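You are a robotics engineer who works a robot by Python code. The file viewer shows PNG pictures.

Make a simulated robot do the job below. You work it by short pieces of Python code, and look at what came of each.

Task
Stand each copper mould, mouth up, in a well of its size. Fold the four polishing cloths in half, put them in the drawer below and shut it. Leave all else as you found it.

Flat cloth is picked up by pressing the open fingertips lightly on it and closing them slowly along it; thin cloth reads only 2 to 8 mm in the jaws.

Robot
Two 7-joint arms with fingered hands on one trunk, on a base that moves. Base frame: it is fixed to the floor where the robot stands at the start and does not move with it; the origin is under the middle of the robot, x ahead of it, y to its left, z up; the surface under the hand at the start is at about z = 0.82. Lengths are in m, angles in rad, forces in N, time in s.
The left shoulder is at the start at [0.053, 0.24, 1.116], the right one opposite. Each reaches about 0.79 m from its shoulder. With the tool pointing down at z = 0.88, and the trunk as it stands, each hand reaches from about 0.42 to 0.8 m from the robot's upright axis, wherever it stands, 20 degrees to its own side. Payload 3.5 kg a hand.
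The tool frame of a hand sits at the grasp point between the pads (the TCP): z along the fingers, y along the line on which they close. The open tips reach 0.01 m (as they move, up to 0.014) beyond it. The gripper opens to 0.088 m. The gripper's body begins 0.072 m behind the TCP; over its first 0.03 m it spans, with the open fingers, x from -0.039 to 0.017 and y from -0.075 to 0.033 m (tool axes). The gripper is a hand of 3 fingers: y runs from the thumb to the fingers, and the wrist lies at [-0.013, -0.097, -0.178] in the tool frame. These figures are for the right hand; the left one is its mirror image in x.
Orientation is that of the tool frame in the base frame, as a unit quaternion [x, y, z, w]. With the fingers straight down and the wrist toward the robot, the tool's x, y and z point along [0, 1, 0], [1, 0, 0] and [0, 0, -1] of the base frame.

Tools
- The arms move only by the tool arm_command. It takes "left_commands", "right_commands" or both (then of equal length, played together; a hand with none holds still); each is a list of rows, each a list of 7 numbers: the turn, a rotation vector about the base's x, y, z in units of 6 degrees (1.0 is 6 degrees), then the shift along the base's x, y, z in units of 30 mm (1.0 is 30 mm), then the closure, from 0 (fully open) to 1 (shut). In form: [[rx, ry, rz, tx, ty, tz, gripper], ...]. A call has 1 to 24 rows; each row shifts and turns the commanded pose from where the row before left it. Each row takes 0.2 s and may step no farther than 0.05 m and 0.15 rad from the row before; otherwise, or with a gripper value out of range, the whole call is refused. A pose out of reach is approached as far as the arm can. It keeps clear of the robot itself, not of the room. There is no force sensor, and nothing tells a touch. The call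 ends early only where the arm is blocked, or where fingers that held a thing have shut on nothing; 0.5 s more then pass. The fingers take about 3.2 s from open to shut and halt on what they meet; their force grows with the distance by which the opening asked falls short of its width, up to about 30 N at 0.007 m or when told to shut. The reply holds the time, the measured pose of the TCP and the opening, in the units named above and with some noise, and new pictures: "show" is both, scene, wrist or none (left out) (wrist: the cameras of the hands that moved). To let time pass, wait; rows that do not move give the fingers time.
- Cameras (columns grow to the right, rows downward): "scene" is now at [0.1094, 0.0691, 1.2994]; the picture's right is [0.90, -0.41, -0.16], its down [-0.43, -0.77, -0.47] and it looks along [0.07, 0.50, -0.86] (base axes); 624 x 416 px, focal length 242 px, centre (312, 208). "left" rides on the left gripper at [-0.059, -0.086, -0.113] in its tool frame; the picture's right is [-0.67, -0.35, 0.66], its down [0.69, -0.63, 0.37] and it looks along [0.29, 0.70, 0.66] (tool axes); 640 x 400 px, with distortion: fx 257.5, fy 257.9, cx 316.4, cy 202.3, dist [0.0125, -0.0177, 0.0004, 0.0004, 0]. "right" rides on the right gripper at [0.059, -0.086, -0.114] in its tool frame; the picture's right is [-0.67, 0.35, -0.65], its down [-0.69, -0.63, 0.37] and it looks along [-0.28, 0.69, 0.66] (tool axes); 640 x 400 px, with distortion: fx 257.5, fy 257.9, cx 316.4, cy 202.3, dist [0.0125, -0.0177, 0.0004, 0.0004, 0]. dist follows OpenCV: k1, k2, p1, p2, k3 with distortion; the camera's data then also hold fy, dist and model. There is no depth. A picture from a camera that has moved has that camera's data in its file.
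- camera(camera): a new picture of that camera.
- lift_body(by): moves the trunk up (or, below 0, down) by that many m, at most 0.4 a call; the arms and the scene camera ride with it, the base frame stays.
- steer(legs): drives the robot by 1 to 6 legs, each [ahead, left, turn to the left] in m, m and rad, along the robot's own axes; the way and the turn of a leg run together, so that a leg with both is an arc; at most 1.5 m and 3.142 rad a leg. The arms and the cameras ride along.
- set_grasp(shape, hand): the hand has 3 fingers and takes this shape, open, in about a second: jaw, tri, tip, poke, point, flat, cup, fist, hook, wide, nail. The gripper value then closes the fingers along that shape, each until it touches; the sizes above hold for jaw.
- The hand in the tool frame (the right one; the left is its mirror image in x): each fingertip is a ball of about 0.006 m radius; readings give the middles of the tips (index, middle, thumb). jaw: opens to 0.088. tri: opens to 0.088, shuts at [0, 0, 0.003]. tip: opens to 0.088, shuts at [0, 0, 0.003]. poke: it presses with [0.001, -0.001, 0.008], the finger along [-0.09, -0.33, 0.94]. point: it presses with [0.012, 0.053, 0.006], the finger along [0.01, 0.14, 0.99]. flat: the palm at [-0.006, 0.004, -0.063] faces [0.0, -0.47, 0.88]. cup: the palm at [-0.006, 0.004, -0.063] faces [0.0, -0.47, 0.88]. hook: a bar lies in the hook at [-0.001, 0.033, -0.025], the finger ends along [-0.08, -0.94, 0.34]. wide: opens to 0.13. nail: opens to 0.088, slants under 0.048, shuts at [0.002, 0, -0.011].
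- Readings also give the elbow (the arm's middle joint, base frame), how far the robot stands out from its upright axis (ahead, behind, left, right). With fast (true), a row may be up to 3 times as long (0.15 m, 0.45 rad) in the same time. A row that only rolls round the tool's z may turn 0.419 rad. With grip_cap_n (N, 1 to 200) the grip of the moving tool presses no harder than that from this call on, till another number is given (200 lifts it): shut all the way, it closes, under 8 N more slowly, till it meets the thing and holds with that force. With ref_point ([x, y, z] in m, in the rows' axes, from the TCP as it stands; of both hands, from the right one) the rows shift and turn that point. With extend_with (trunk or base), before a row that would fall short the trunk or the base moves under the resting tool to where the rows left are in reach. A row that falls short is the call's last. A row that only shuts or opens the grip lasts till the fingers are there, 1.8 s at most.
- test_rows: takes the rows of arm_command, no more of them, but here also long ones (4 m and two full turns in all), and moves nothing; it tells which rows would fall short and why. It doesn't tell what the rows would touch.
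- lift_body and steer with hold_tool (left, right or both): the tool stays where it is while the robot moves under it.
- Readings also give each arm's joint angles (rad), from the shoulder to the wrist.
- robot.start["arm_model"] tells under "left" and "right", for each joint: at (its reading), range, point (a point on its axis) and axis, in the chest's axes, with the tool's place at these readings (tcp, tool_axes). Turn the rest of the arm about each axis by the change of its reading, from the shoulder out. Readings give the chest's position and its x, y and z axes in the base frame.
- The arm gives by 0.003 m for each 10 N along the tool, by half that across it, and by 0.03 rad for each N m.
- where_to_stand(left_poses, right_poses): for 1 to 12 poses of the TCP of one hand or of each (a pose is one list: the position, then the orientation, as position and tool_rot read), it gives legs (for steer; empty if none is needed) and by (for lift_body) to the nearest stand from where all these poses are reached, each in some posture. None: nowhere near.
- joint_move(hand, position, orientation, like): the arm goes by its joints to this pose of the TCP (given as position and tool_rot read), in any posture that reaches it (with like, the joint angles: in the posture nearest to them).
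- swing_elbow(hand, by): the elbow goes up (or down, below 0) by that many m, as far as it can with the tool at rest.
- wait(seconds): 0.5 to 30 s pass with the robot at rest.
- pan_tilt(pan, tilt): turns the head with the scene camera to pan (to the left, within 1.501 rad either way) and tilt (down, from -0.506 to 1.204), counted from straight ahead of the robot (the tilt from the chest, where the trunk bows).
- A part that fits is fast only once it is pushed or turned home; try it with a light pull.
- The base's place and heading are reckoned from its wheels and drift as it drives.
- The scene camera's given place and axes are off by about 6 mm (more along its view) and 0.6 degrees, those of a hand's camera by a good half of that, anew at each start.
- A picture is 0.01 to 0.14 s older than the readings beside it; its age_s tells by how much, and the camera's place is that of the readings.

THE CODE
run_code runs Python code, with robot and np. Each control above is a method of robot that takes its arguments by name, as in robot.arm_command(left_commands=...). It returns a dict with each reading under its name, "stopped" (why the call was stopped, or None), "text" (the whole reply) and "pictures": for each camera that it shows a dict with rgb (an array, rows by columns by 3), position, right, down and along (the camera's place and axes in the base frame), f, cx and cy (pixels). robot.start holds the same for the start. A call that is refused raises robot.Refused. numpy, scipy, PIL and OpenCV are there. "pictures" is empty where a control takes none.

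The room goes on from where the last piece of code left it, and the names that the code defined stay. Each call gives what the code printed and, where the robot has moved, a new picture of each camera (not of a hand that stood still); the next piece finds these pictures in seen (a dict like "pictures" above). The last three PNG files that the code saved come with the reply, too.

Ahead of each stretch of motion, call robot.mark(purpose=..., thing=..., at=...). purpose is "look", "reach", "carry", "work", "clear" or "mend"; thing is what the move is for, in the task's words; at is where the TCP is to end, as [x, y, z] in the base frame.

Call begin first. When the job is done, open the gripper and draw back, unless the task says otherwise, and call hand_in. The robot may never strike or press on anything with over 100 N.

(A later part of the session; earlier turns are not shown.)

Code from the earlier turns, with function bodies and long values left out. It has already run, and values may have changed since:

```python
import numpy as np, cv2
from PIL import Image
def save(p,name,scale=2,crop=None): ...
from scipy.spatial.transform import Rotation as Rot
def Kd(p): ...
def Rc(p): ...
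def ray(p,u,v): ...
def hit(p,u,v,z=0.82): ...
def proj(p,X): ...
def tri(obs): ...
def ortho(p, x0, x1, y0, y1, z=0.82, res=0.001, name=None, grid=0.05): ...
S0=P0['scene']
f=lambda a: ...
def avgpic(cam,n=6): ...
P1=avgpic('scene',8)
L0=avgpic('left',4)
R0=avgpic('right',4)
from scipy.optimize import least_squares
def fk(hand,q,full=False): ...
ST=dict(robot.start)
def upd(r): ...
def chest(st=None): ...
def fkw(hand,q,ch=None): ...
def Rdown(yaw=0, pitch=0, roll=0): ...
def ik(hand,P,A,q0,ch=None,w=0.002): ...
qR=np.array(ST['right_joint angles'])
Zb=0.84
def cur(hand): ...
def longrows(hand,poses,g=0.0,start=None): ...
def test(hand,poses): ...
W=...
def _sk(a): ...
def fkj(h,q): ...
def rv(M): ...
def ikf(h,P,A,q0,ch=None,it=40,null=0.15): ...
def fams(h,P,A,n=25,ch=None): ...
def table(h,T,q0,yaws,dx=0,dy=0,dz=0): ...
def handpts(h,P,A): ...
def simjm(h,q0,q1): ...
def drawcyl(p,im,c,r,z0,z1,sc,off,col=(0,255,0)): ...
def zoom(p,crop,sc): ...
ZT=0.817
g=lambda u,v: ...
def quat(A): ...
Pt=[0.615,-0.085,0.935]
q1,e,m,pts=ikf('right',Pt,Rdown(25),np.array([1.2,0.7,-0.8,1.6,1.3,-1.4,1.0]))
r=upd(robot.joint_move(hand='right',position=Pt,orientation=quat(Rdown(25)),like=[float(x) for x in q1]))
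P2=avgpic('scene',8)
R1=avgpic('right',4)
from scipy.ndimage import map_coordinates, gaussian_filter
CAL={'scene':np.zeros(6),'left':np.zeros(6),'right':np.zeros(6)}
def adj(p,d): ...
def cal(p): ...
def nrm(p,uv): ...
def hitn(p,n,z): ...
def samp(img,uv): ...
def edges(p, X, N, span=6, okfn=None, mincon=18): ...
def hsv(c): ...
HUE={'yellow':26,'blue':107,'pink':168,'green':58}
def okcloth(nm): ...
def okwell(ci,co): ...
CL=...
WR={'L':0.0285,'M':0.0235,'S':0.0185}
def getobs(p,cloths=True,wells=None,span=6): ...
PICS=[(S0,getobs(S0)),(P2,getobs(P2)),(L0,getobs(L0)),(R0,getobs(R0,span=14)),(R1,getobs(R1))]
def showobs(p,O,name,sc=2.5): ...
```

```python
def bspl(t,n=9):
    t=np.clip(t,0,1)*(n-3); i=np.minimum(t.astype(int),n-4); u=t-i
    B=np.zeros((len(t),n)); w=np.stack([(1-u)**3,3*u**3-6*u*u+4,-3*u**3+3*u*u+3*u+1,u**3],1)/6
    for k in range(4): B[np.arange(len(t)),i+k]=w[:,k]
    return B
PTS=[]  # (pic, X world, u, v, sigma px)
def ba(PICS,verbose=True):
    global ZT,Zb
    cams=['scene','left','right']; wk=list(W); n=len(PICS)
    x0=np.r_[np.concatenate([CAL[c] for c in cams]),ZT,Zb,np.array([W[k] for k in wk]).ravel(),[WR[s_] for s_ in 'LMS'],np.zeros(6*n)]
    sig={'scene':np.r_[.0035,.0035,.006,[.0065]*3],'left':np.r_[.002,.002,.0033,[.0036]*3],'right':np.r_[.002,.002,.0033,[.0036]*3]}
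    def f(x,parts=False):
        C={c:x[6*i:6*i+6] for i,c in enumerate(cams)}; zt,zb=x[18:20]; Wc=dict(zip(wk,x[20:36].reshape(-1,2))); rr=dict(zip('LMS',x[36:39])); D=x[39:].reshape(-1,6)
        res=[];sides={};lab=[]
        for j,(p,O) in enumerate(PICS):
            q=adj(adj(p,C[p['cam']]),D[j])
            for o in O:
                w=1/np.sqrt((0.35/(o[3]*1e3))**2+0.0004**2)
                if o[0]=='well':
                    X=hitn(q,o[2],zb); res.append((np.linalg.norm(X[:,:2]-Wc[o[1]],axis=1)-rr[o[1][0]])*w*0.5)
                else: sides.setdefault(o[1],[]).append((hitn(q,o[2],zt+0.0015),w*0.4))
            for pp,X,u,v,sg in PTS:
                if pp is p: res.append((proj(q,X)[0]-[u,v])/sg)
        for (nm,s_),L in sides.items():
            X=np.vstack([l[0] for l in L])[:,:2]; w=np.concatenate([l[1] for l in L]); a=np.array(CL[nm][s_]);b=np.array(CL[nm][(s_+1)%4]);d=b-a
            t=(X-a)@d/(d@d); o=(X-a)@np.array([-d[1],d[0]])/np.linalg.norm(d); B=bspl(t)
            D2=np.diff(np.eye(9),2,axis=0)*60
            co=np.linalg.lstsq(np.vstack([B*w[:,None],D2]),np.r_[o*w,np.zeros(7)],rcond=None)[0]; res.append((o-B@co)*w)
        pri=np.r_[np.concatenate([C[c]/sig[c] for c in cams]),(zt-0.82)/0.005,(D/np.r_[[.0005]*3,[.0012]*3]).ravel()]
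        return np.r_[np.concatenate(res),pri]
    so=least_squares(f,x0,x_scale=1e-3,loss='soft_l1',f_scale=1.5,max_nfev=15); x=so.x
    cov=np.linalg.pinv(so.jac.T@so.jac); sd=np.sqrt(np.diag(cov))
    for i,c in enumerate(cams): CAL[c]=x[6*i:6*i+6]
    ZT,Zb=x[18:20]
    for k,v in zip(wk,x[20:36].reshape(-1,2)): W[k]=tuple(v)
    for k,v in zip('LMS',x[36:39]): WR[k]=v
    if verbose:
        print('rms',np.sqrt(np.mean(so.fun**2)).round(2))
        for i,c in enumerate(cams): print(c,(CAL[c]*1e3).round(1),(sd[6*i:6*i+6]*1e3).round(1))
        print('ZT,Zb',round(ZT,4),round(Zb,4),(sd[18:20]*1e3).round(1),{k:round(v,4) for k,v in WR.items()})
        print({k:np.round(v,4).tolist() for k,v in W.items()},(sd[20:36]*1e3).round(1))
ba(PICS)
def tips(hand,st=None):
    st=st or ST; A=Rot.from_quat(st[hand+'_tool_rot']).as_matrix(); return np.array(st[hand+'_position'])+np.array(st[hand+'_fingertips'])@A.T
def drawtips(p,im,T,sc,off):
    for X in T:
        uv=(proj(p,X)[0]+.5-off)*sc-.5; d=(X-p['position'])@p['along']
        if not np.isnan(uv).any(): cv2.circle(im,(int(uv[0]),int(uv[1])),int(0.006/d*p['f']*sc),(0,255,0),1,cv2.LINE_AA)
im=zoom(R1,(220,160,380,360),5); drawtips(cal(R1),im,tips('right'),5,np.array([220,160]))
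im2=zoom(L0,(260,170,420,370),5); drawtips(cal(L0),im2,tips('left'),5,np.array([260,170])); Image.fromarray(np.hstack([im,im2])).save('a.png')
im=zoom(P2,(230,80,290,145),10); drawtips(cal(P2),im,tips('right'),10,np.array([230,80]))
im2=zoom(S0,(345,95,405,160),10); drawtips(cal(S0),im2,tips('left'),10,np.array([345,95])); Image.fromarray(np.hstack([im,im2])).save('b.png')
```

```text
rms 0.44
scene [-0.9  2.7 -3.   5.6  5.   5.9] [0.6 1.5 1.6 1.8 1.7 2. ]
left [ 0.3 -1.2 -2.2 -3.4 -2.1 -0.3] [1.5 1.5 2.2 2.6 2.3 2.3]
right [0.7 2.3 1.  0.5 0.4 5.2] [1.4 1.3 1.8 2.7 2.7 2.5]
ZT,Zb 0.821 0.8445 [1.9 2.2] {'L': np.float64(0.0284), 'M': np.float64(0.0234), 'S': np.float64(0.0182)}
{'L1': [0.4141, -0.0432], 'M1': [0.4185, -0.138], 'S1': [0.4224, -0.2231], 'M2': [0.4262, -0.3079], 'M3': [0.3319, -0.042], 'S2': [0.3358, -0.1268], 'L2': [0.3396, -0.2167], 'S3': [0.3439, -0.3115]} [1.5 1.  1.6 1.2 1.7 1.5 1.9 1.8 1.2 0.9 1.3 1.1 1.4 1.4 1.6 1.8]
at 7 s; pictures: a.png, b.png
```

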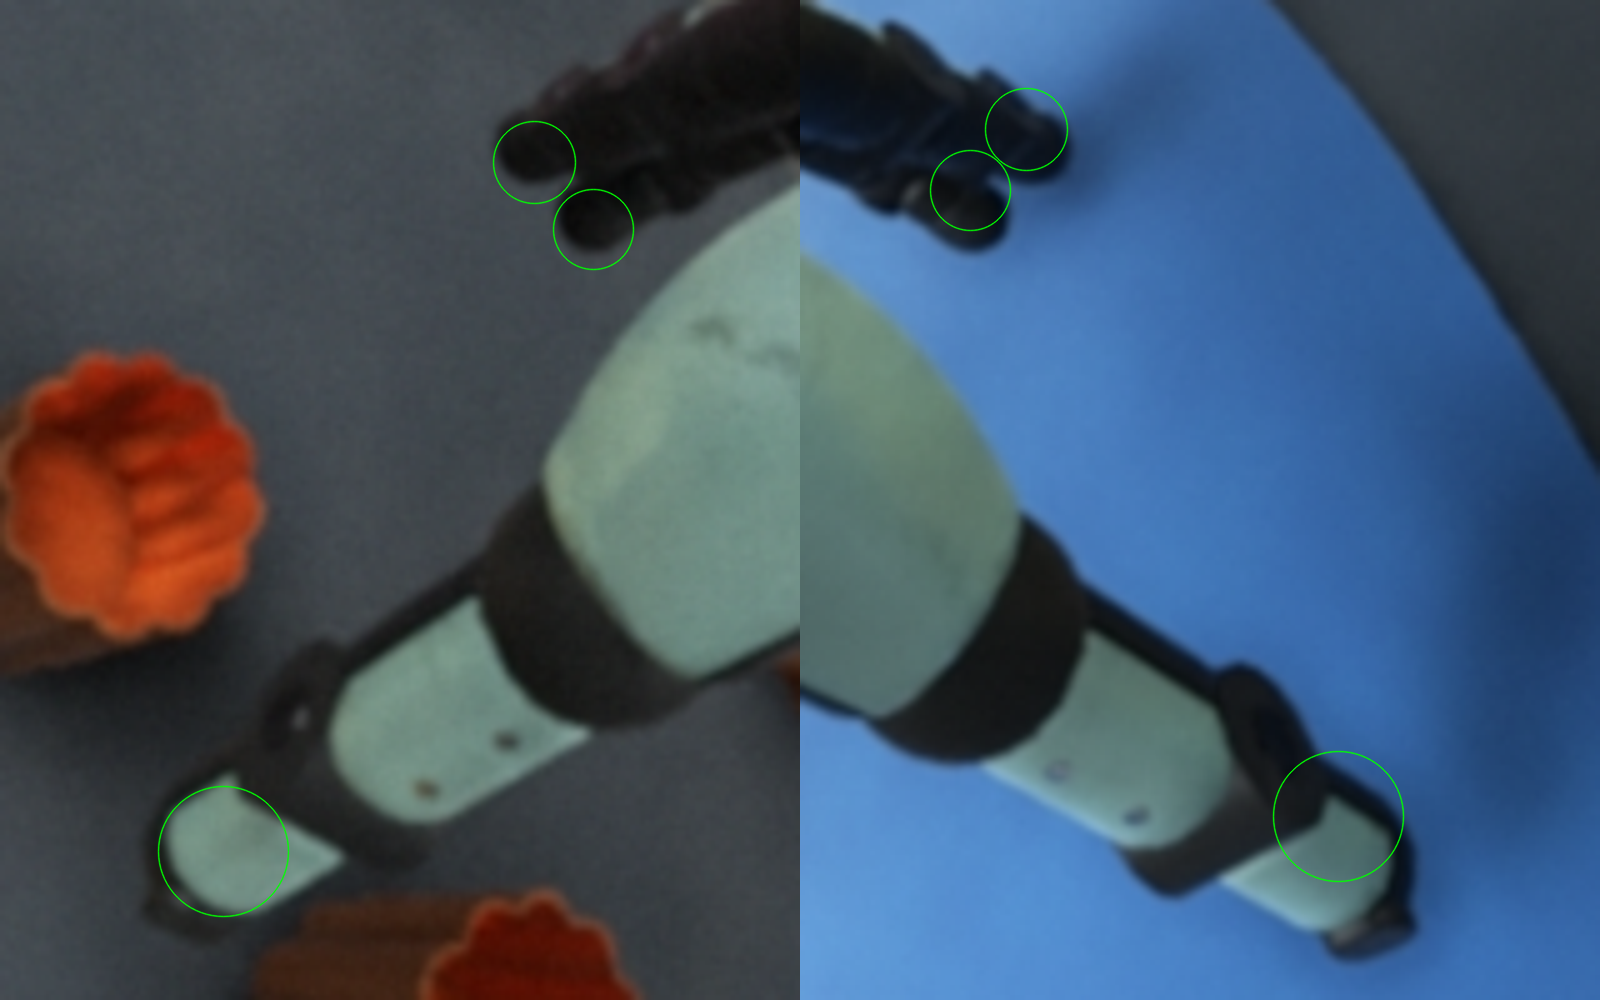

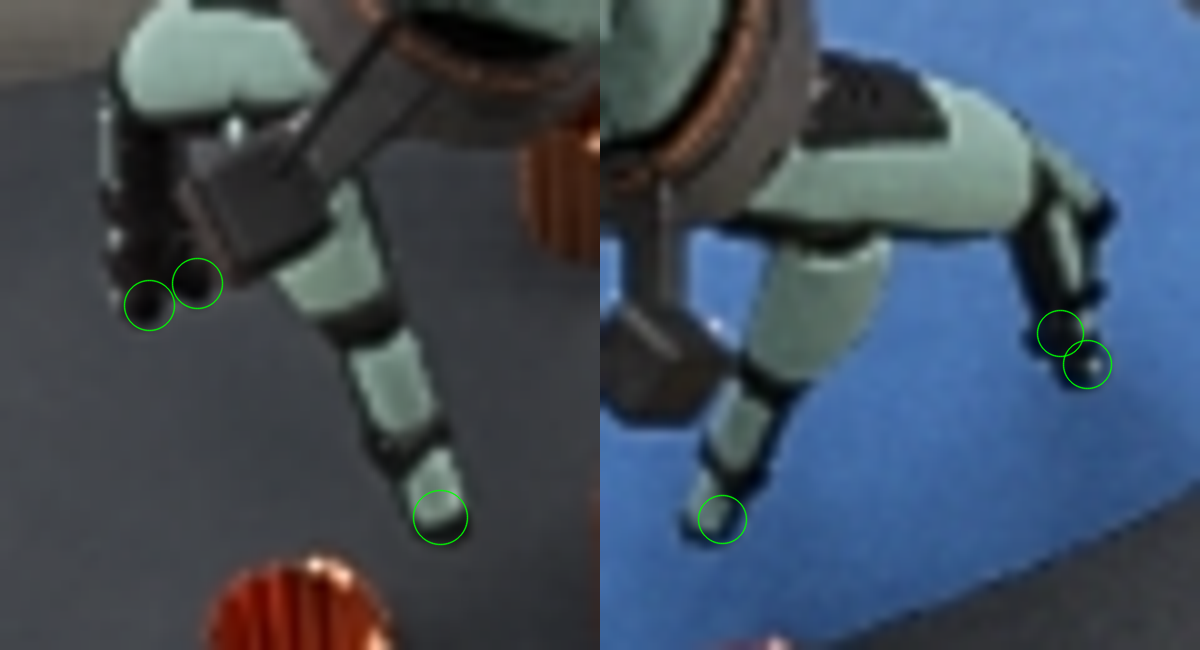

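```python
TR=tips('right');TL_=tips('left')
cv=lambda x,y,o,sc:(o[0]+(x+.5)/sc-.5,o[1]+(y+.5)/sc-.5)
PTS=[(R1,TR[0],*cv(535,147,(220,160),5),1.0),(R1,TR[1],*cv(594,217,(220,160),5),1.0),(R1,TR[2],*cv(215,856,(220,160),5),2.5),
     (L0,TL_[0],*cv(235,146,(260,170),5),1.0),(L0,TL_[1],*cv(172,217,(260,170),5),1.0),(L0,TL_[2],*cv(540,876,(260,170),5),2.5),
     (P2,TR[2],*cv(437,512,(230,80),10),0.8),(S0,TL_[2],*cv(110,520,(345,95),10),0.8)]
ba(PICS)
MS={'L':(0.026,0.05),'M':(0.021,0.042),'S':(0.016,0.034)}
def flute(c,r,z,ph,n=120,amp=0.12):
    th=np.linspace(0,2*np.pi,n); rr=r*(1-amp*(1-np.abs(np.cos(6*(th-ph)))))
    return np.stack([c[0]+rr*np.cos(th),c[1]+rr*np.sin(th),np.full(n,z)],1)
def copper(p):
    im=gaussian_filter(p['rgb'].astype(float),(0.6,0.6,0)); s_=im.sum(2)+20
    return np.clip(((im[...,0]-np.maximum(im[...,1],im[...,2]))/s_-0.0)/0.12,0,1)
def hull(p,c,r,z0,z1,rb=None):
    th=np.linspace(0,2*np.pi,48,endpoint=False); rb=rb or r
    X=np.vstack([np.stack([c[0]+q*np.cos(th),c[1]+q*np.sin(th),np.full(48,z)],1) for z,q in((z0,rb),(z1,r))]); uv=proj(p,X)
    return cv2.convexHull(uv.astype(np.float32))[:,0]
def showm(p,items,sc=5,pad=25,name=None):
    pc=cal(p); uv=np.vstack([proj(pc,[(*c,z0),(*c,z1)]) for c,r,z0,z1 in items]); rr=max(r for c,r,z0,z1 in items)/max(0.05,(np.array([*items[0][0],items[0][3]])-pc['position'])@pc['along'])*260
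    x0,y0=np.maximum(np.nanmin(uv,0)-rr-pad,0).astype(int); x1,y1=np.minimum(np.nanmax(uv,0)+rr+pad,[p['rgb'].shape[1],p['rgb'].shape[0]]).astype(int)
    im=zoom(p,(x0,y0,x1,y1),sc)
    for c,r,z0,z1 in items: drawcyl(pc,im,c,r,z0,z1,sc,np.array([x0,y0]))
    if name: Image.fromarray(im).save(name)
    return im
X,e=tri([(cal(R1),*cv(266,237,(180,200),4)),(cal(P2),*cv(239,658,(230,60),8))]); print('a',X.round(4),e)
X2,e=tri([(cal(R1),*cv(582,708,(180,200),4)),(cal(P2),*cv(566,555,(230,60),8))]); print('b',X2.round(4),e)
X3,e=tri([(cal(L0),*cv(520,425,(460,230),5)),(cal(S0),*f((899,413))),(cal(P1),*cv(125,315,(0,335),10))]); print('m',X3.round(4),e)
showm(R1,[(X[:2],0.0215,ZT,X[2]),(X2[:2],0.0265,ZT,X2[2])],5,name='a.png');showm(L0,[(X3[:2],0.0165,ZT,X3[2])],5,name='b.png');showm(P2,[(X[:2],0.0215,ZT,X[2]),(X2[:2],0.0265,ZT,X2[2])],10,10,name='c.png')
```

```text
rms 0.45
scene [-0.6  2.5 -2.6  5.2  3.5  3. ] [0.6 1.1 1.  1.8 1.4 1.5]
left [ 0.3 -3.5  0.7 -4.7 -1.7 -2.5] [0.8 0.8 1.6 2.6 2.1 2.3]
right [1.1 3.3 2.4 0.7 0.  1.9] [0.7 0.8 1.4 2.5 2.6 1.9]
ZT,Zb 0.821 0.8437 [1.  1.5] {'L': np.float64(0.0284), 'M': np.float64(0.0234), 'S': np.float64(0.0182)}
{'L1': [0.4146, -0.0441], 'M1': [0.4187, -0.139], 'S1': [0.4223, -0.2242], 'M2': [0.4258, -0.309], 'M3': [0.3323, -0.0426], 'S2': [0.336, -0.1276], 'L2': [0.3395, -0.2175], 'S3': [0.3435, -0.3124]} [1.2 0.7 1.3 1.  1.4 1.3 1.4 1.6 1.  0.6 1.  0.9 1.1 1.2 1.2 1.6]
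a [ 0.6142 -0.0779  0.8719] [array([0.3, 1. ]), array([-0.3,  0. ])]
b [ 0.6346 -0.1904  0.8669] [array([2.2, 0.7]), array([-0.3,  0.6])]
m [0.2809 0.3675 0.8548] [array([-0.1,  0.1]), array([0. , 0.1]), array([-0.3, -0. ])]
at 7 s; pictures: a.png, b.png, c.png
```

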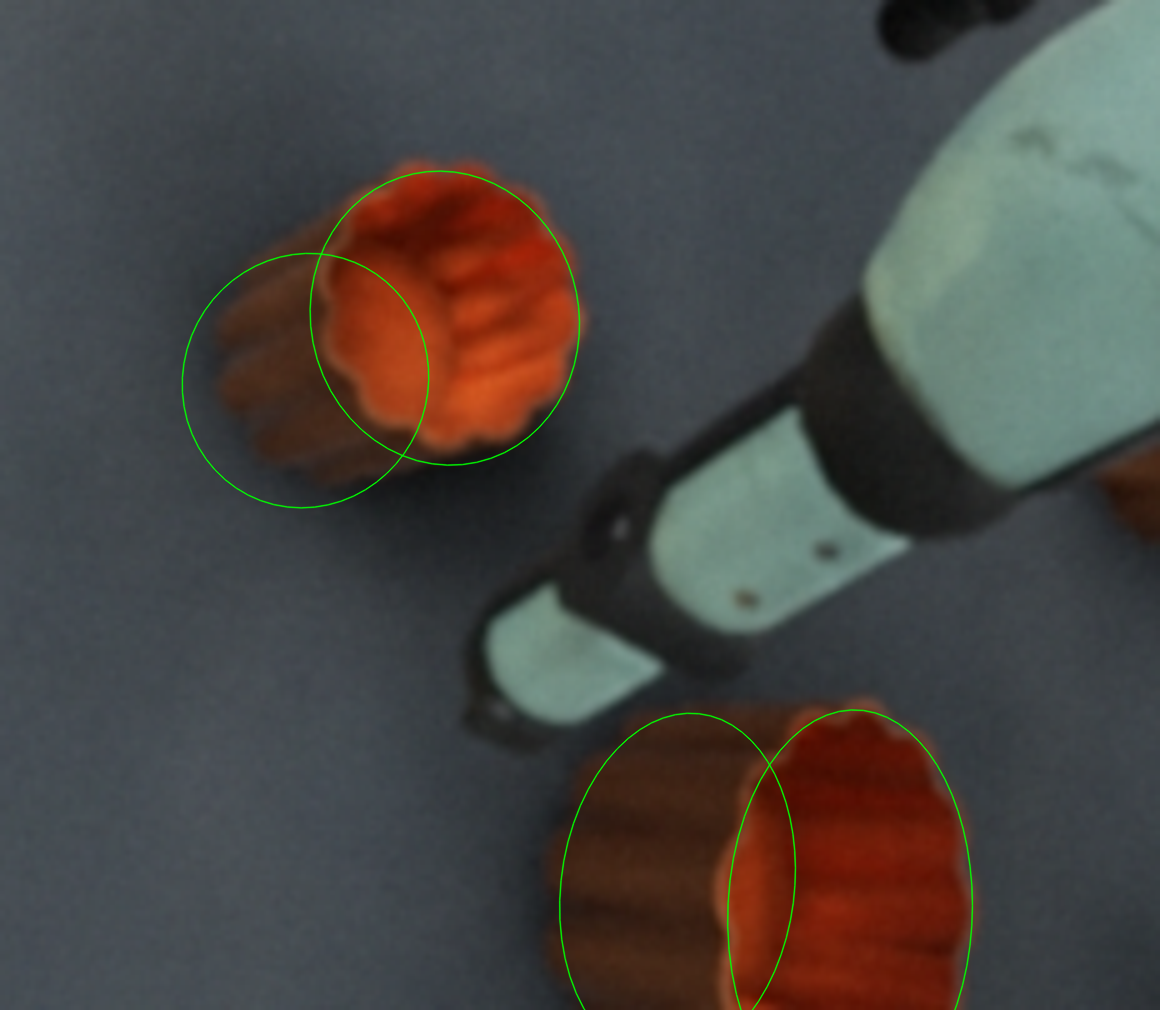

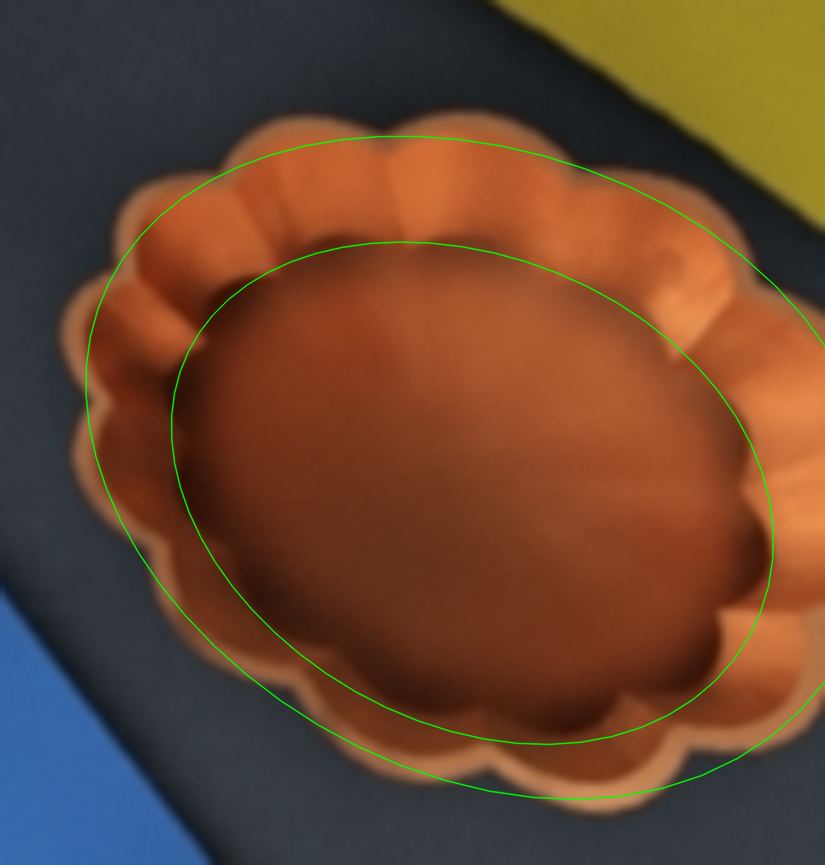

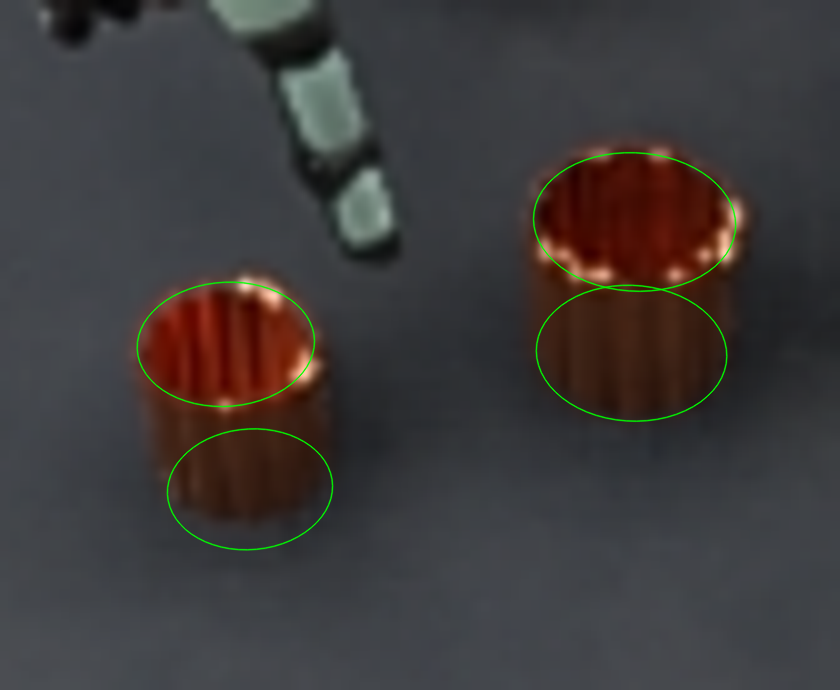

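```python
def cyl_pts(c,r,z0,z1,rb=None,axis=None):
    th=np.linspace(0,2*np.pi,64,endpoint=False); rb=rb or r
    X=np.vstack([np.stack([q*np.cos(th),q*np.sin(th),np.full(64,z)],1) for z,q in((0,rb),(z1-z0,r))])
    if axis is not None: X=X@Rot.from_rotvec([axis[0],axis[1],0]).as_matrix().T
    return X+[c[0],c[1],z0]
def poly(p,X):
    uv=proj(p,X); uv=uv[~np.isnan(uv).any(1)]; i=cv2.convexHull(uv.astype(np.float32),returnPoints=False)[:,0]; return uv[i]
def sdist(H,Q):
    a=H;b=np.roll(H,-1,0);d=b-a;n=np.c_[d[:,1],-d[:,0]];n/=np.linalg.norm(n,axis=1)[:,None]+1e-12
    if np.mean(((a-H.mean(0))*n).sum(1))<0: n=-n
    return ((Q[:,None]-a[None])*n[None]).sum(2).max(1)
def iscop(c): return c[0]>c[1]*1.28+3 and c[0]>c[2]*1.5+3
def silh(p,H,span=6,okout=None):
    a=np.vstack([H,H[:1]]); L=np.r_[0,np.cumsum(np.linalg.norm(np.diff(a,axis=0),axis=1))]; n=int(min(90,max(30,L[-1]/1.5))); t=np.linspace(0,L[-1],n,endpoint=False)
    P=np.c_[np.interp(t,L,a[:,0]),np.interp(t,L,a[:,1])]; T=np.roll(P,-1,0)-np.roll(P,1,0); N=np.c_[T[:,1],-T[:,0]]; N/=np.linalg.norm(N,axis=1)[:,None]
    if np.mean(((P-P.mean(0))*N).sum(1))<0: N=-N
    img=p['rgb'].astype(float); s_=np.arange(-span,span+.01,.25); out=[]; Hh,Wd=img.shape[:2]; w=6 if p['cam']=='scene' else 9
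    for q,nn in zip(P,N):
        uv=q+s_[:,None]*nn
        if uv.min()<1 or uv[:,0].max()>Wd-2 or uv[:,1].max()>Hh-2: continue
        c=samp(img,uv); k_=gaussian_filter((c[:,0]-c[:,1])/(c[:,0]+c[:,1]+15),1.0); gr=np.gradient(k_); k=gr[w:-w].argmin()+w
        ci,co=c[k-w],c[k+w]
        if not iscop(ci) or iscop(co): continue
        if okout and not okout(co): continue
        d=co-ci; tt=((c[k-w:k+w+1]-ci)@d)/(d@d); j=np.where((tt[:-1]<.5)&(tt[1:]>=.5))[0]
        if len(j)<1: continue
        j=j[-1]; out.append(q+nn*(s_[k-w+j]+.25*(.5-tt[j])/(tt[j+1]-tt[j])))
    return np.array(out).reshape(-1,2)
def oktable(c): h=hsv(c); return h[1]<90 and 32<h[2]<120
def fitm(pics,c,size,z0=None,free=False,okout=oktable,span=None):
    r,h=MS[size]; x=np.array([c[0],c[1],r,h,r-TAP]); z0=z0 or ZT; pcs=[cal(p) for p in pics]
    for it in range(3):
        E=[silh(p,poly(pc,cyl_pts(x[:2],x[2],z0,z0+x[3],x[4])),span=(span or (5 if p['cam']=='scene' else 12)),okout=okout) for p,pc in zip(pics,pcs)]
        sg=np.array([.003,.005,.003]) if free else np.array([.0002,.0004,.0002])
        def ff(y): return np.concatenate([sdist(poly(pc,cyl_pts(y[:2],y[2],z0,z0+y[3],y[4])),e)*0.6 for pc,e in zip(pcs,E) if len(e)]+[(y[2:]-[r,h,r-TAP])/sg])
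        so=least_squares(ff,x,x_scale=1e-3,diff_step=1e-5,loss='soft_l1',f_scale=0.5); x=so.x
    return x,E,np.sqrt(np.mean(so.fun**2))
TAP=0.0
MS={'L':(0.0268,0.048),'M':(0.0215,0.041),'S':(0.0168,0.033)}
M={}
for k,c,sz,pics in [('a',(0.621,-0.079),'M',[R1,P2]),('b',(0.6346,-0.191),'L',[R1,P2]),('c',(0.627,-0.29),'M',[P2,P1,R0]),('d',(0.614,-0.418),'S',[P2,P1,R0]),('e',(0.723,-0.347),'S',[P2,P1]),('f',(0.816,-0.215),'M',[P2,R1]),('g',(0.838,-0.327),'L',[P2,R1]),('m',(0.281,0.3675),'S',[S0,P2,L0])]:
    x,E,rms=fitm(pics,c,sz,free=True); M[k]=x; print(k,x.round(4),[len(e) for e in E],round(rms,2))
showm(R1,[(M[k][:2],M[k][2],ZT,ZT+M[k][3]) for k in 'abfg'],4,name='a.png');showm(P2,[(M[k][:2],M[k][2],ZT,ZT+M[k][3]) for k in 'abcdefg'],8,8,name='b.png')
```

```text
a [ 0.6219 -0.0771  0.0221  0.0402  0.0225] [61, 39] 0.47
b [ 0.6331 -0.189   0.0273  0.0455  0.0274] [43, 44] 0.4
c [ 0.6242 -0.2875  0.0224  0.0407  0.0213] [38, 34, 58] 0.27
d [ 0.6133 -0.4167  0.0167  0.0321  0.0165] [31, 29, 62] 0.24
e [ 0.7257 -0.3454  0.0162  0.0308  0.0168] [26, 23] 0.16
f [ 0.809  -0.2163  0.0167  0.0449  0.0153] [32, 70] 1.15
g [ 0.8374 -0.3246  0.0266  0.0465  0.0271] [17, 88] 0.38
m [0.2816 0.3675 0.017  0.0344 0.0167] [18, 46, 61] 0.83
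at 7 s; pictures: a.png, b.png
```

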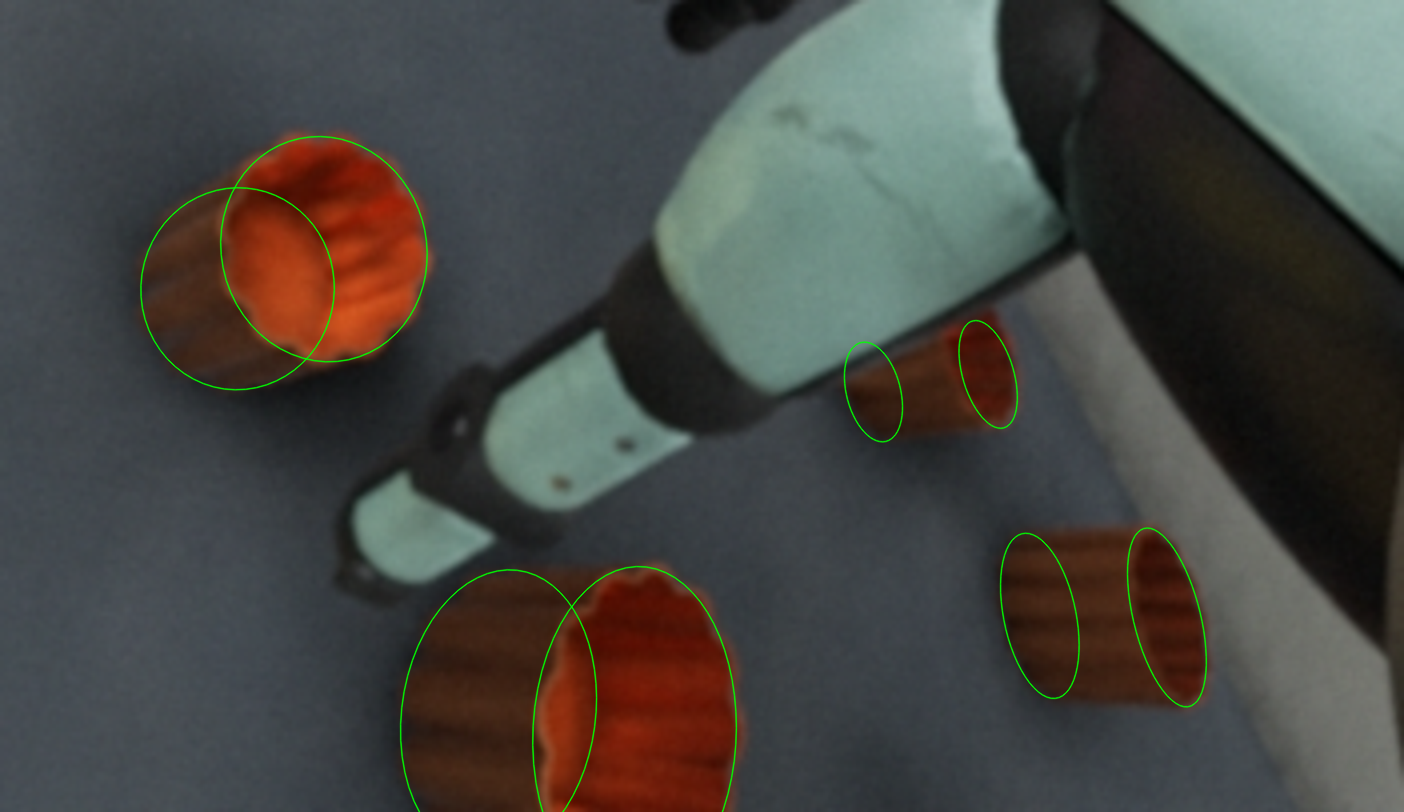

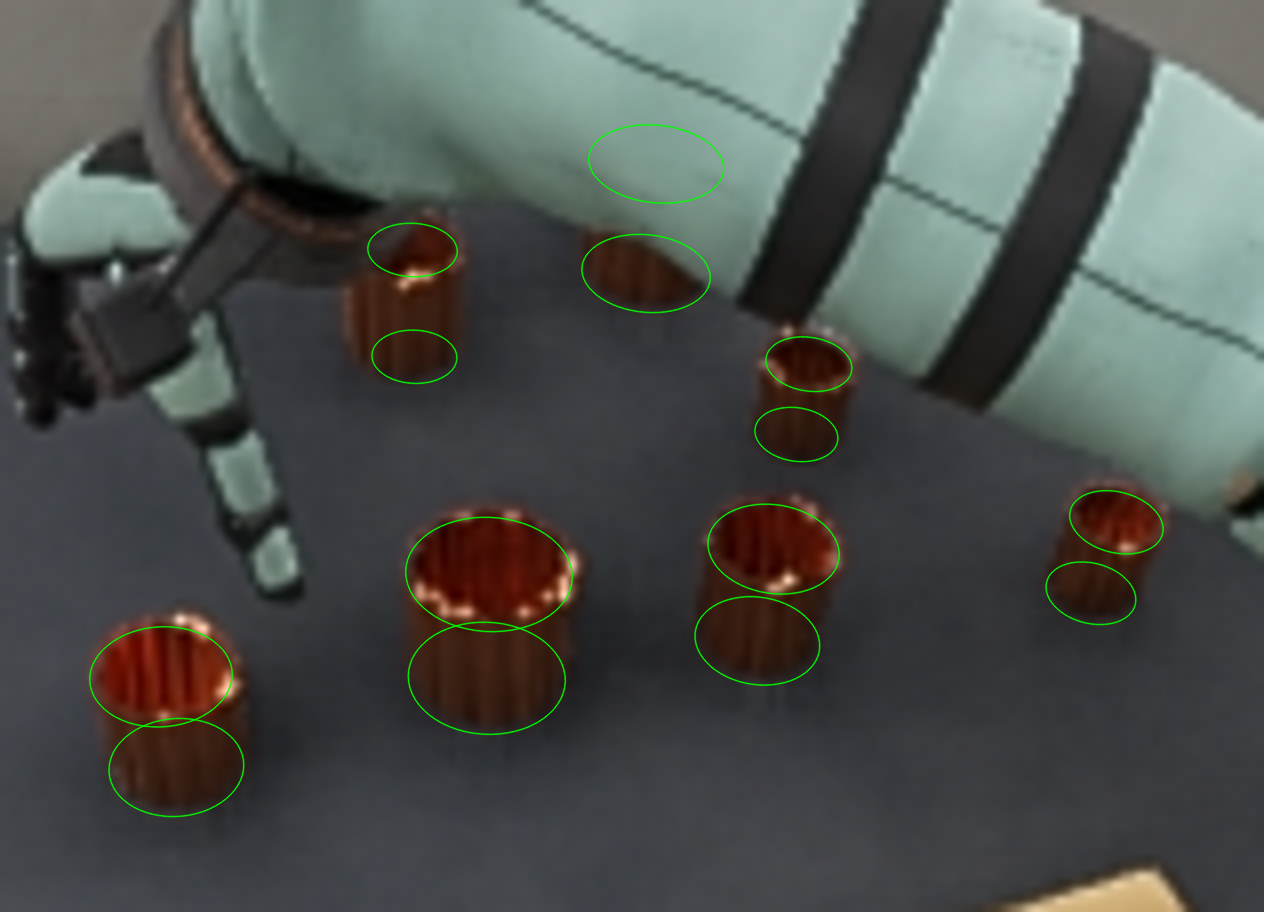

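```python
from scipy.spatial.transform import Slerp
MS={'L':(0.027,0.047),'M':(0.022,0.041),'S':(0.017,0.034)}
G={'left':0.0,'right':0.0}
def gw(w): return float(np.clip(1-w/0.088,0,1))
def dense(start,wps,blend=0.03):
    # wps: (pos, A or None, g or None, speed m/row or None); corners are rounded
    P=[np.array(start[0],float)];A=[start[1]];Gs=[start[2]];V=[]
    for w in wps:
        w=list(w)+[None]*(4-len(w)); P.append(np.array(w[0],float)); A.append(w[1] if w[1] is not None else A[-1]); Gs.append(w[2] if w[2] is not None else Gs[-1]); V.append(w[3] or 0.04)
    n=len(V); sl=Slerp(np.arange(n+1),Rot.from_matrix(np.array(A))); s_=np.linspace(0,n,n*200+1); P=np.array(P)
    X=np.stack([np.interp(s_,np.arange(n+1),P[:,k]) for k in range(3)],1)
    for i in range(1,n):
        l0=np.linalg.norm(P[i]-P[i-1]);l1=np.linalg.norm(P[i+1]-P[i]); b=min(blend,l0*0.5,l1*0.5)
        if b<1e-4: continue
        s0=i-b/l0;s1=i+b/l1; m=(s_>=s0)&(s_<=s1); u=np.where(s_[m]<i,0.5*(s_[m]-s0)/(i-s0),0.5+0.5*(s_[m]-i)/(s1-i))[:,None]
        a=P[i]+(P[i-1]-P[i])*b/l0;c=P[i]+(P[i+1]-P[i])*b/l1; X[m]=(1-u)**2*a+2*u*(1-u)*P[i]+u*u*c
    Rs=sl(s_); g=np.interp(s_,np.arange(n+1),Gs); v=np.array(V)[np.minimum(s_[:-1].astype(int),n-1)]
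    dt=np.maximum(np.maximum(np.linalg.norm(np.diff(X,axis=0),axis=1)/v,(Rs[1:]*Rs[:-1].inv()).magnitude()/0.125),1e-7)
    return X,Rs,g,np.r_[0,np.cumsum(dt)]
def ease(n):
    w=np.ones(n)
    if n>=4: w[0]=0.6;w[-1]=0.5
    return np.r_[0,np.cumsum(w)]/w.sum()
def mkrows(D,n):
    X,Rs,g,T=D; t=ease(n)*T[-1]; Xs=np.stack([np.interp(t,T,X[:,k]) for k in range(3)],1); Rr=Slerp(T,Rs)(np.clip(t,T[0],T[-1])); gs=np.interp(t,T,g)
    return [[float(x) for x in (*(np.degrees((Rr[i+1]*Rr[i].inv()).as_rotvec())/6),*((Xs[i+1]-Xs[i])/0.03),np.clip(gs[i+1],0,1))] for i in range(n)]
def plan(left=None,right=None,blend=0.03):
    D={h:dense((*cur(h),G[h]),w,blend) for h,w in(('left',left),('right',right)) if w}
    T=max(d[3][-1] for d in D.values()); n=int(np.ceil(T)); n=max(1,n+(1 if n>=3 else 0))
    return {h:mkrows(d,n) for h,d in D.items()}
def brief(hands=('left','right')):
    for h in hands:
        A=Rot.from_quat(ST[h+'_tool_rot']).as_matrix()
        print(h,ST[h+'_position'],'yaw',round(np.degrees(np.arctan2(A[1,1],A[0,1])),1),'z',A[:,2].round(3),'w',ST[h+'_grip_width'],'q',np.round(ST[h+'_joint angles'],2))
    print('t',ST['time'],'chest',ST['chest position'],np.round(ST['chest axes'][2],3),'base',ST['robot x, y, heading'])
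def check(R):
    ok=True; n=len(next(iter(R.values()))); k=int(np.ceil(n/24)); kw={}
    for h,rows in R.items():
        rr=[]
        for i in range(0,n,k):
            ch=np.array(rows[i:i+k]); Rr=Rot.identity()
            for c in ch: Rr=Rot.from_rotvec(np.radians(c[:3]*6))*Rr
            rr.append([float(x) for x in(*(np.degrees(Rr.as_rotvec())/6),*ch[:,3:6].sum(0),ch[-1,6])])
        kw[h+'_commands']=rr
    t=robot.test_rows(**kw)['text']; return t.startswith('every row is in reach'),t
def run(R,**kw):
    n=len(next(iter(R.values()))); k=int(np.ceil(n/24)); m=int(np.ceil(n/k))
    for i in range(0,n,m):
        r=upd(robot.arm_command(**{h+'_commands':rows[i:i+m] for h,rows in R.items()},**kw))
        for h,rows in R.items(): G[h]=rows[i:i+m][-1][6]
        if r['stopped']: print('STOPPED',r['stopped']); print(r['text']); return False
    return True
def go(left=None,right=None,blend=0.03,force=False,**kw):
    R=plan(left,right,blend); ok,t=check(R)
    if not ok:
        print('TEST:',t)
        if not force: raise RuntimeError('not in reach')
    res=run(R,**kw); print(len(next(iter(R.values()))),'rows'); brief(tuple(R)); return res
def grip(left=None,right=None,n=1,**kw):
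    R={h:[[0,0,0,0,0,0,float(g)]]*n for h,g in(('left',left),('right',right)) if g is not None}; res=run(R,**kw)
    for h in R: print(h,'width',ST[h+'_grip_width'],ST[h+'_fingertips'])
    return res
def pic(cam,n=4):
    p=avgpic(cam,n); p['cam']=cam
    if cam!='scene': p['tool']=cur(cam)
    return p
def gpose(hand,c,z,yaw):
    A=Rdown(yaw); return np.array([c[0],c[1],z])+A[:,0]*(0.001 if hand=='right' else -0.001),A
pa,Aa=gpose('right',(0.622,-0.0773),ZT+0.041-0.008,25)
pm,Am=gpose('left',(0.2812,0.3675),ZT+0.034-0.005,-65)
robot.mark(purpose="reach",thing="copper moulds",at=pm.tolist())
pl=cur('left')[0]
go(left=[(pl+[0,0,0.05],Rdown(-10),0.1),(pm+[0,0,0.045],Am,gw(0.058)),(pm,None,None,0.02)],
   right=[(pa+[0,0,0.04],Aa,gw(0.066)),(pa,None,None,0.03)],blend=0.02)
L1=pic('left');R2=pic('right')
showm(L1,[((0.2812,0.3675),0.017,ZT,ZT+0.034)],5,40,name='a.png');showm(R2,[((0.622,-0.0773),0.022,ZT,ZT+0.041)],5,40,name='b.png')
```

```text
13 rows
left [0.2789, 0.3665, 0.8517] yaw -64.8 z [ 0.    -0.002 -1.   ] w 0.0582 q [-0.6   1.24  0.52  2.25  2.15 -1.25 -0.61]
right [0.6212, -0.0762, 0.8536] yaw 25.0 z [-0.007 -0.    -1.   ] w 0.0678 q [ 1.19  0.64 -0.88  1.46  1.22 -1.33  0.91]
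t 10.7 chest [0.0257, 0.0012, 1.1185] [0.177 0.001 0.984] base [0.0004, -0.0017, 0.001]
at 11 s; pictures: scene, right, left, a.png, b.png
```

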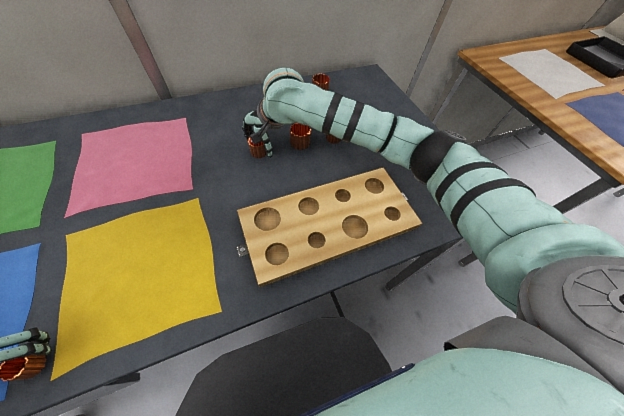

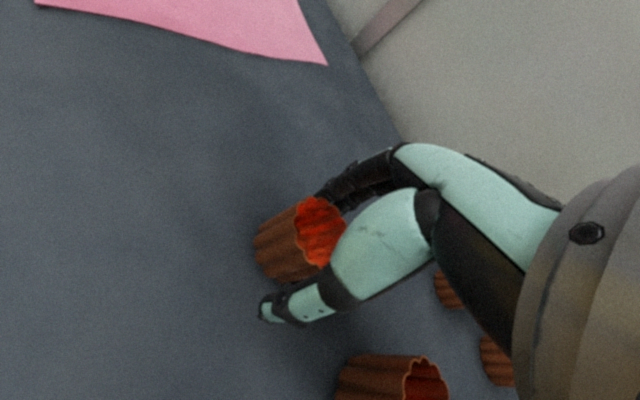

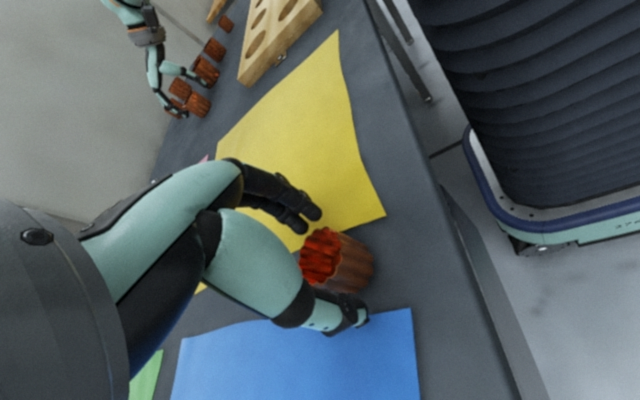

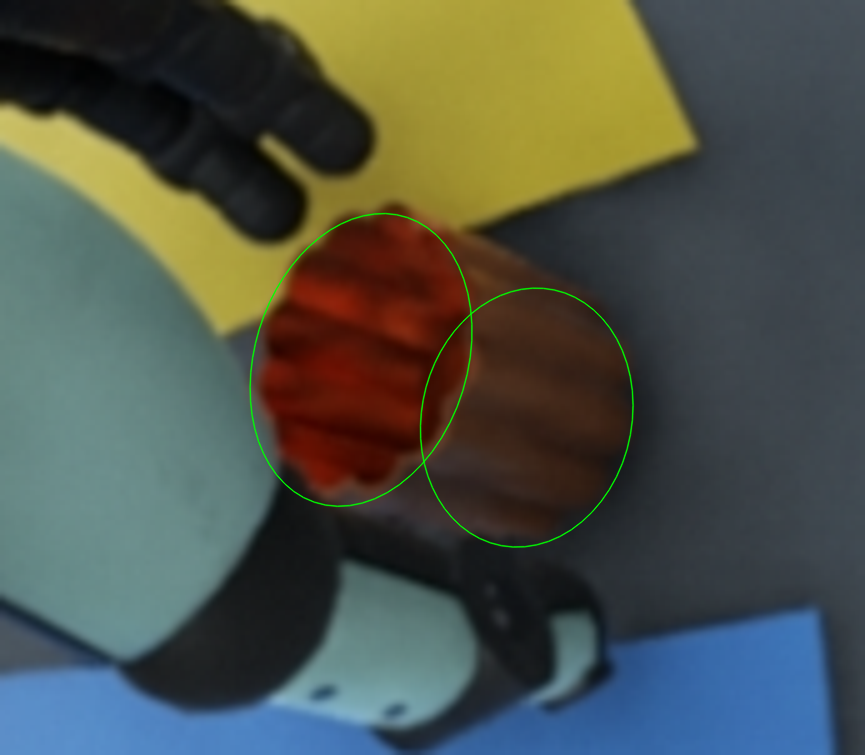

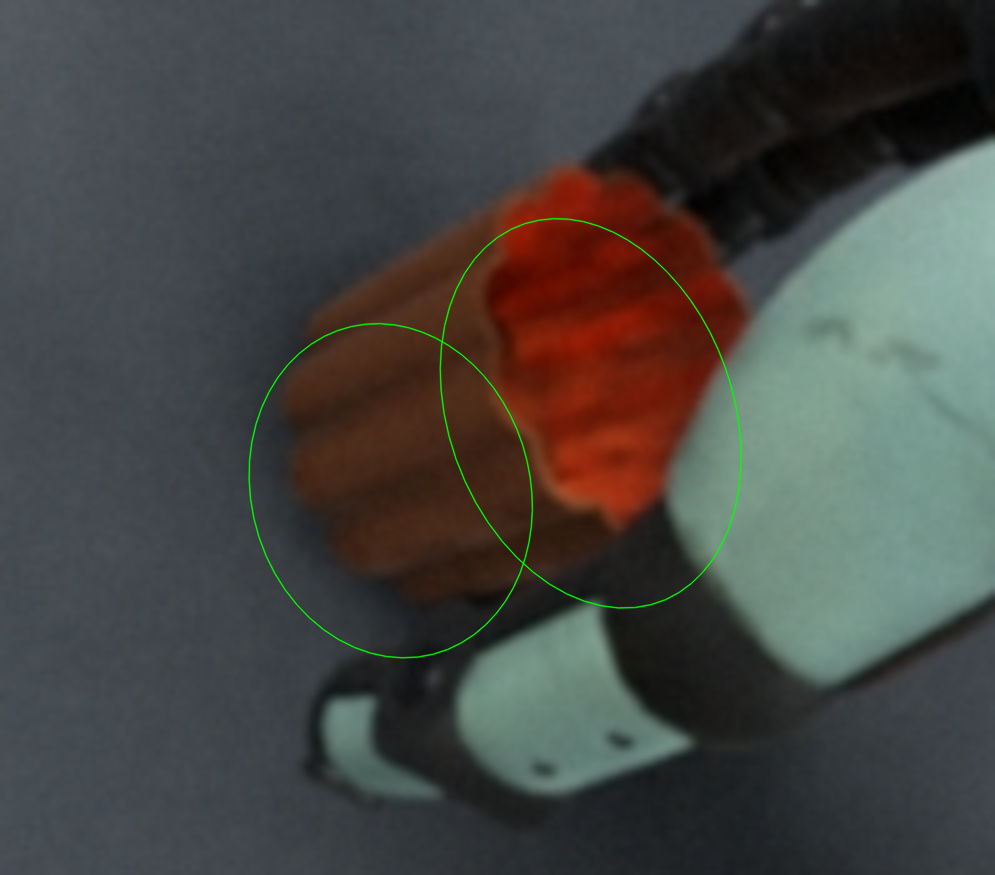

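```python
P3=pic('scene',8)
for pics in([R1],[R2],[P2],[P3]):
    x,E,rms=fitm(pics,(0.628,-0.075) if pics[0] is R2 else (0.622,-0.0773),'M'); print(x.round(4),[len(e) for e in E],round(rms,2))
for pics in([R1],[R2],[P2],[P3]):
    x,E,rms=fitm(pics,(0.633,-0.189),'L'); print('b',x.round(4),[len(e) for e in E],round(rms,2))
print(ST['right_fingertips'],ST['left_fingertips'])
Image.fromarray(np.hstack([zoom(P2,(235,105,290,170),12),zoom(P3,(235,105,290,170),12)])).save('a.png')
im=zoom(R2,(230,160,380,350),5); drawtips(cal(R2),im,tips('right'),5,np.array([230,160]))
im2=zoom(L1,(260,170,410,360),5); drawtips(cal(L1),im2,tips('left'),5,np.array([260,170])); Image.fromarray(np.hstack([im,im2])).save('b.png')
save(L1,'c.png',6,(120,0,340,140))
```

```text
[ 0.6212 -0.0769  0.022   0.041   0.0221] [61] 0.43
[ 0.6297 -0.073   0.0218  0.0409  0.022 ] [55] 1.51
[ 0.623  -0.0794  0.022   0.0409  0.022 ] [38] 0.27
[ 0.6333 -0.0734  0.022   0.041   0.022 ] [28] 0.53
b [ 0.6326 -0.1882  0.027   0.0468  0.027 ] [44] 0.42
b [ 0.6332 -0.189   0.027   0.047   0.027 ] [19] 0.41
b [ 0.6343 -0.1905  0.027   0.0469  0.027 ] [43] 0.25
b [ 0.634  -0.1897  0.027   0.0469  0.027 ] [32] 0.35
[[0.0059, 0.0393, 0.0047], [-0.0096, 0.0391, 0.0028], [0.0, -0.0407, 0.0037]] [[-0.0047, 0.0351, 0.0026], [0.0096, 0.0351, 0.0035], [0.0009, -0.0347, 0.0031]]
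at 11 s; pictures: a.png, b.png, c.png
```

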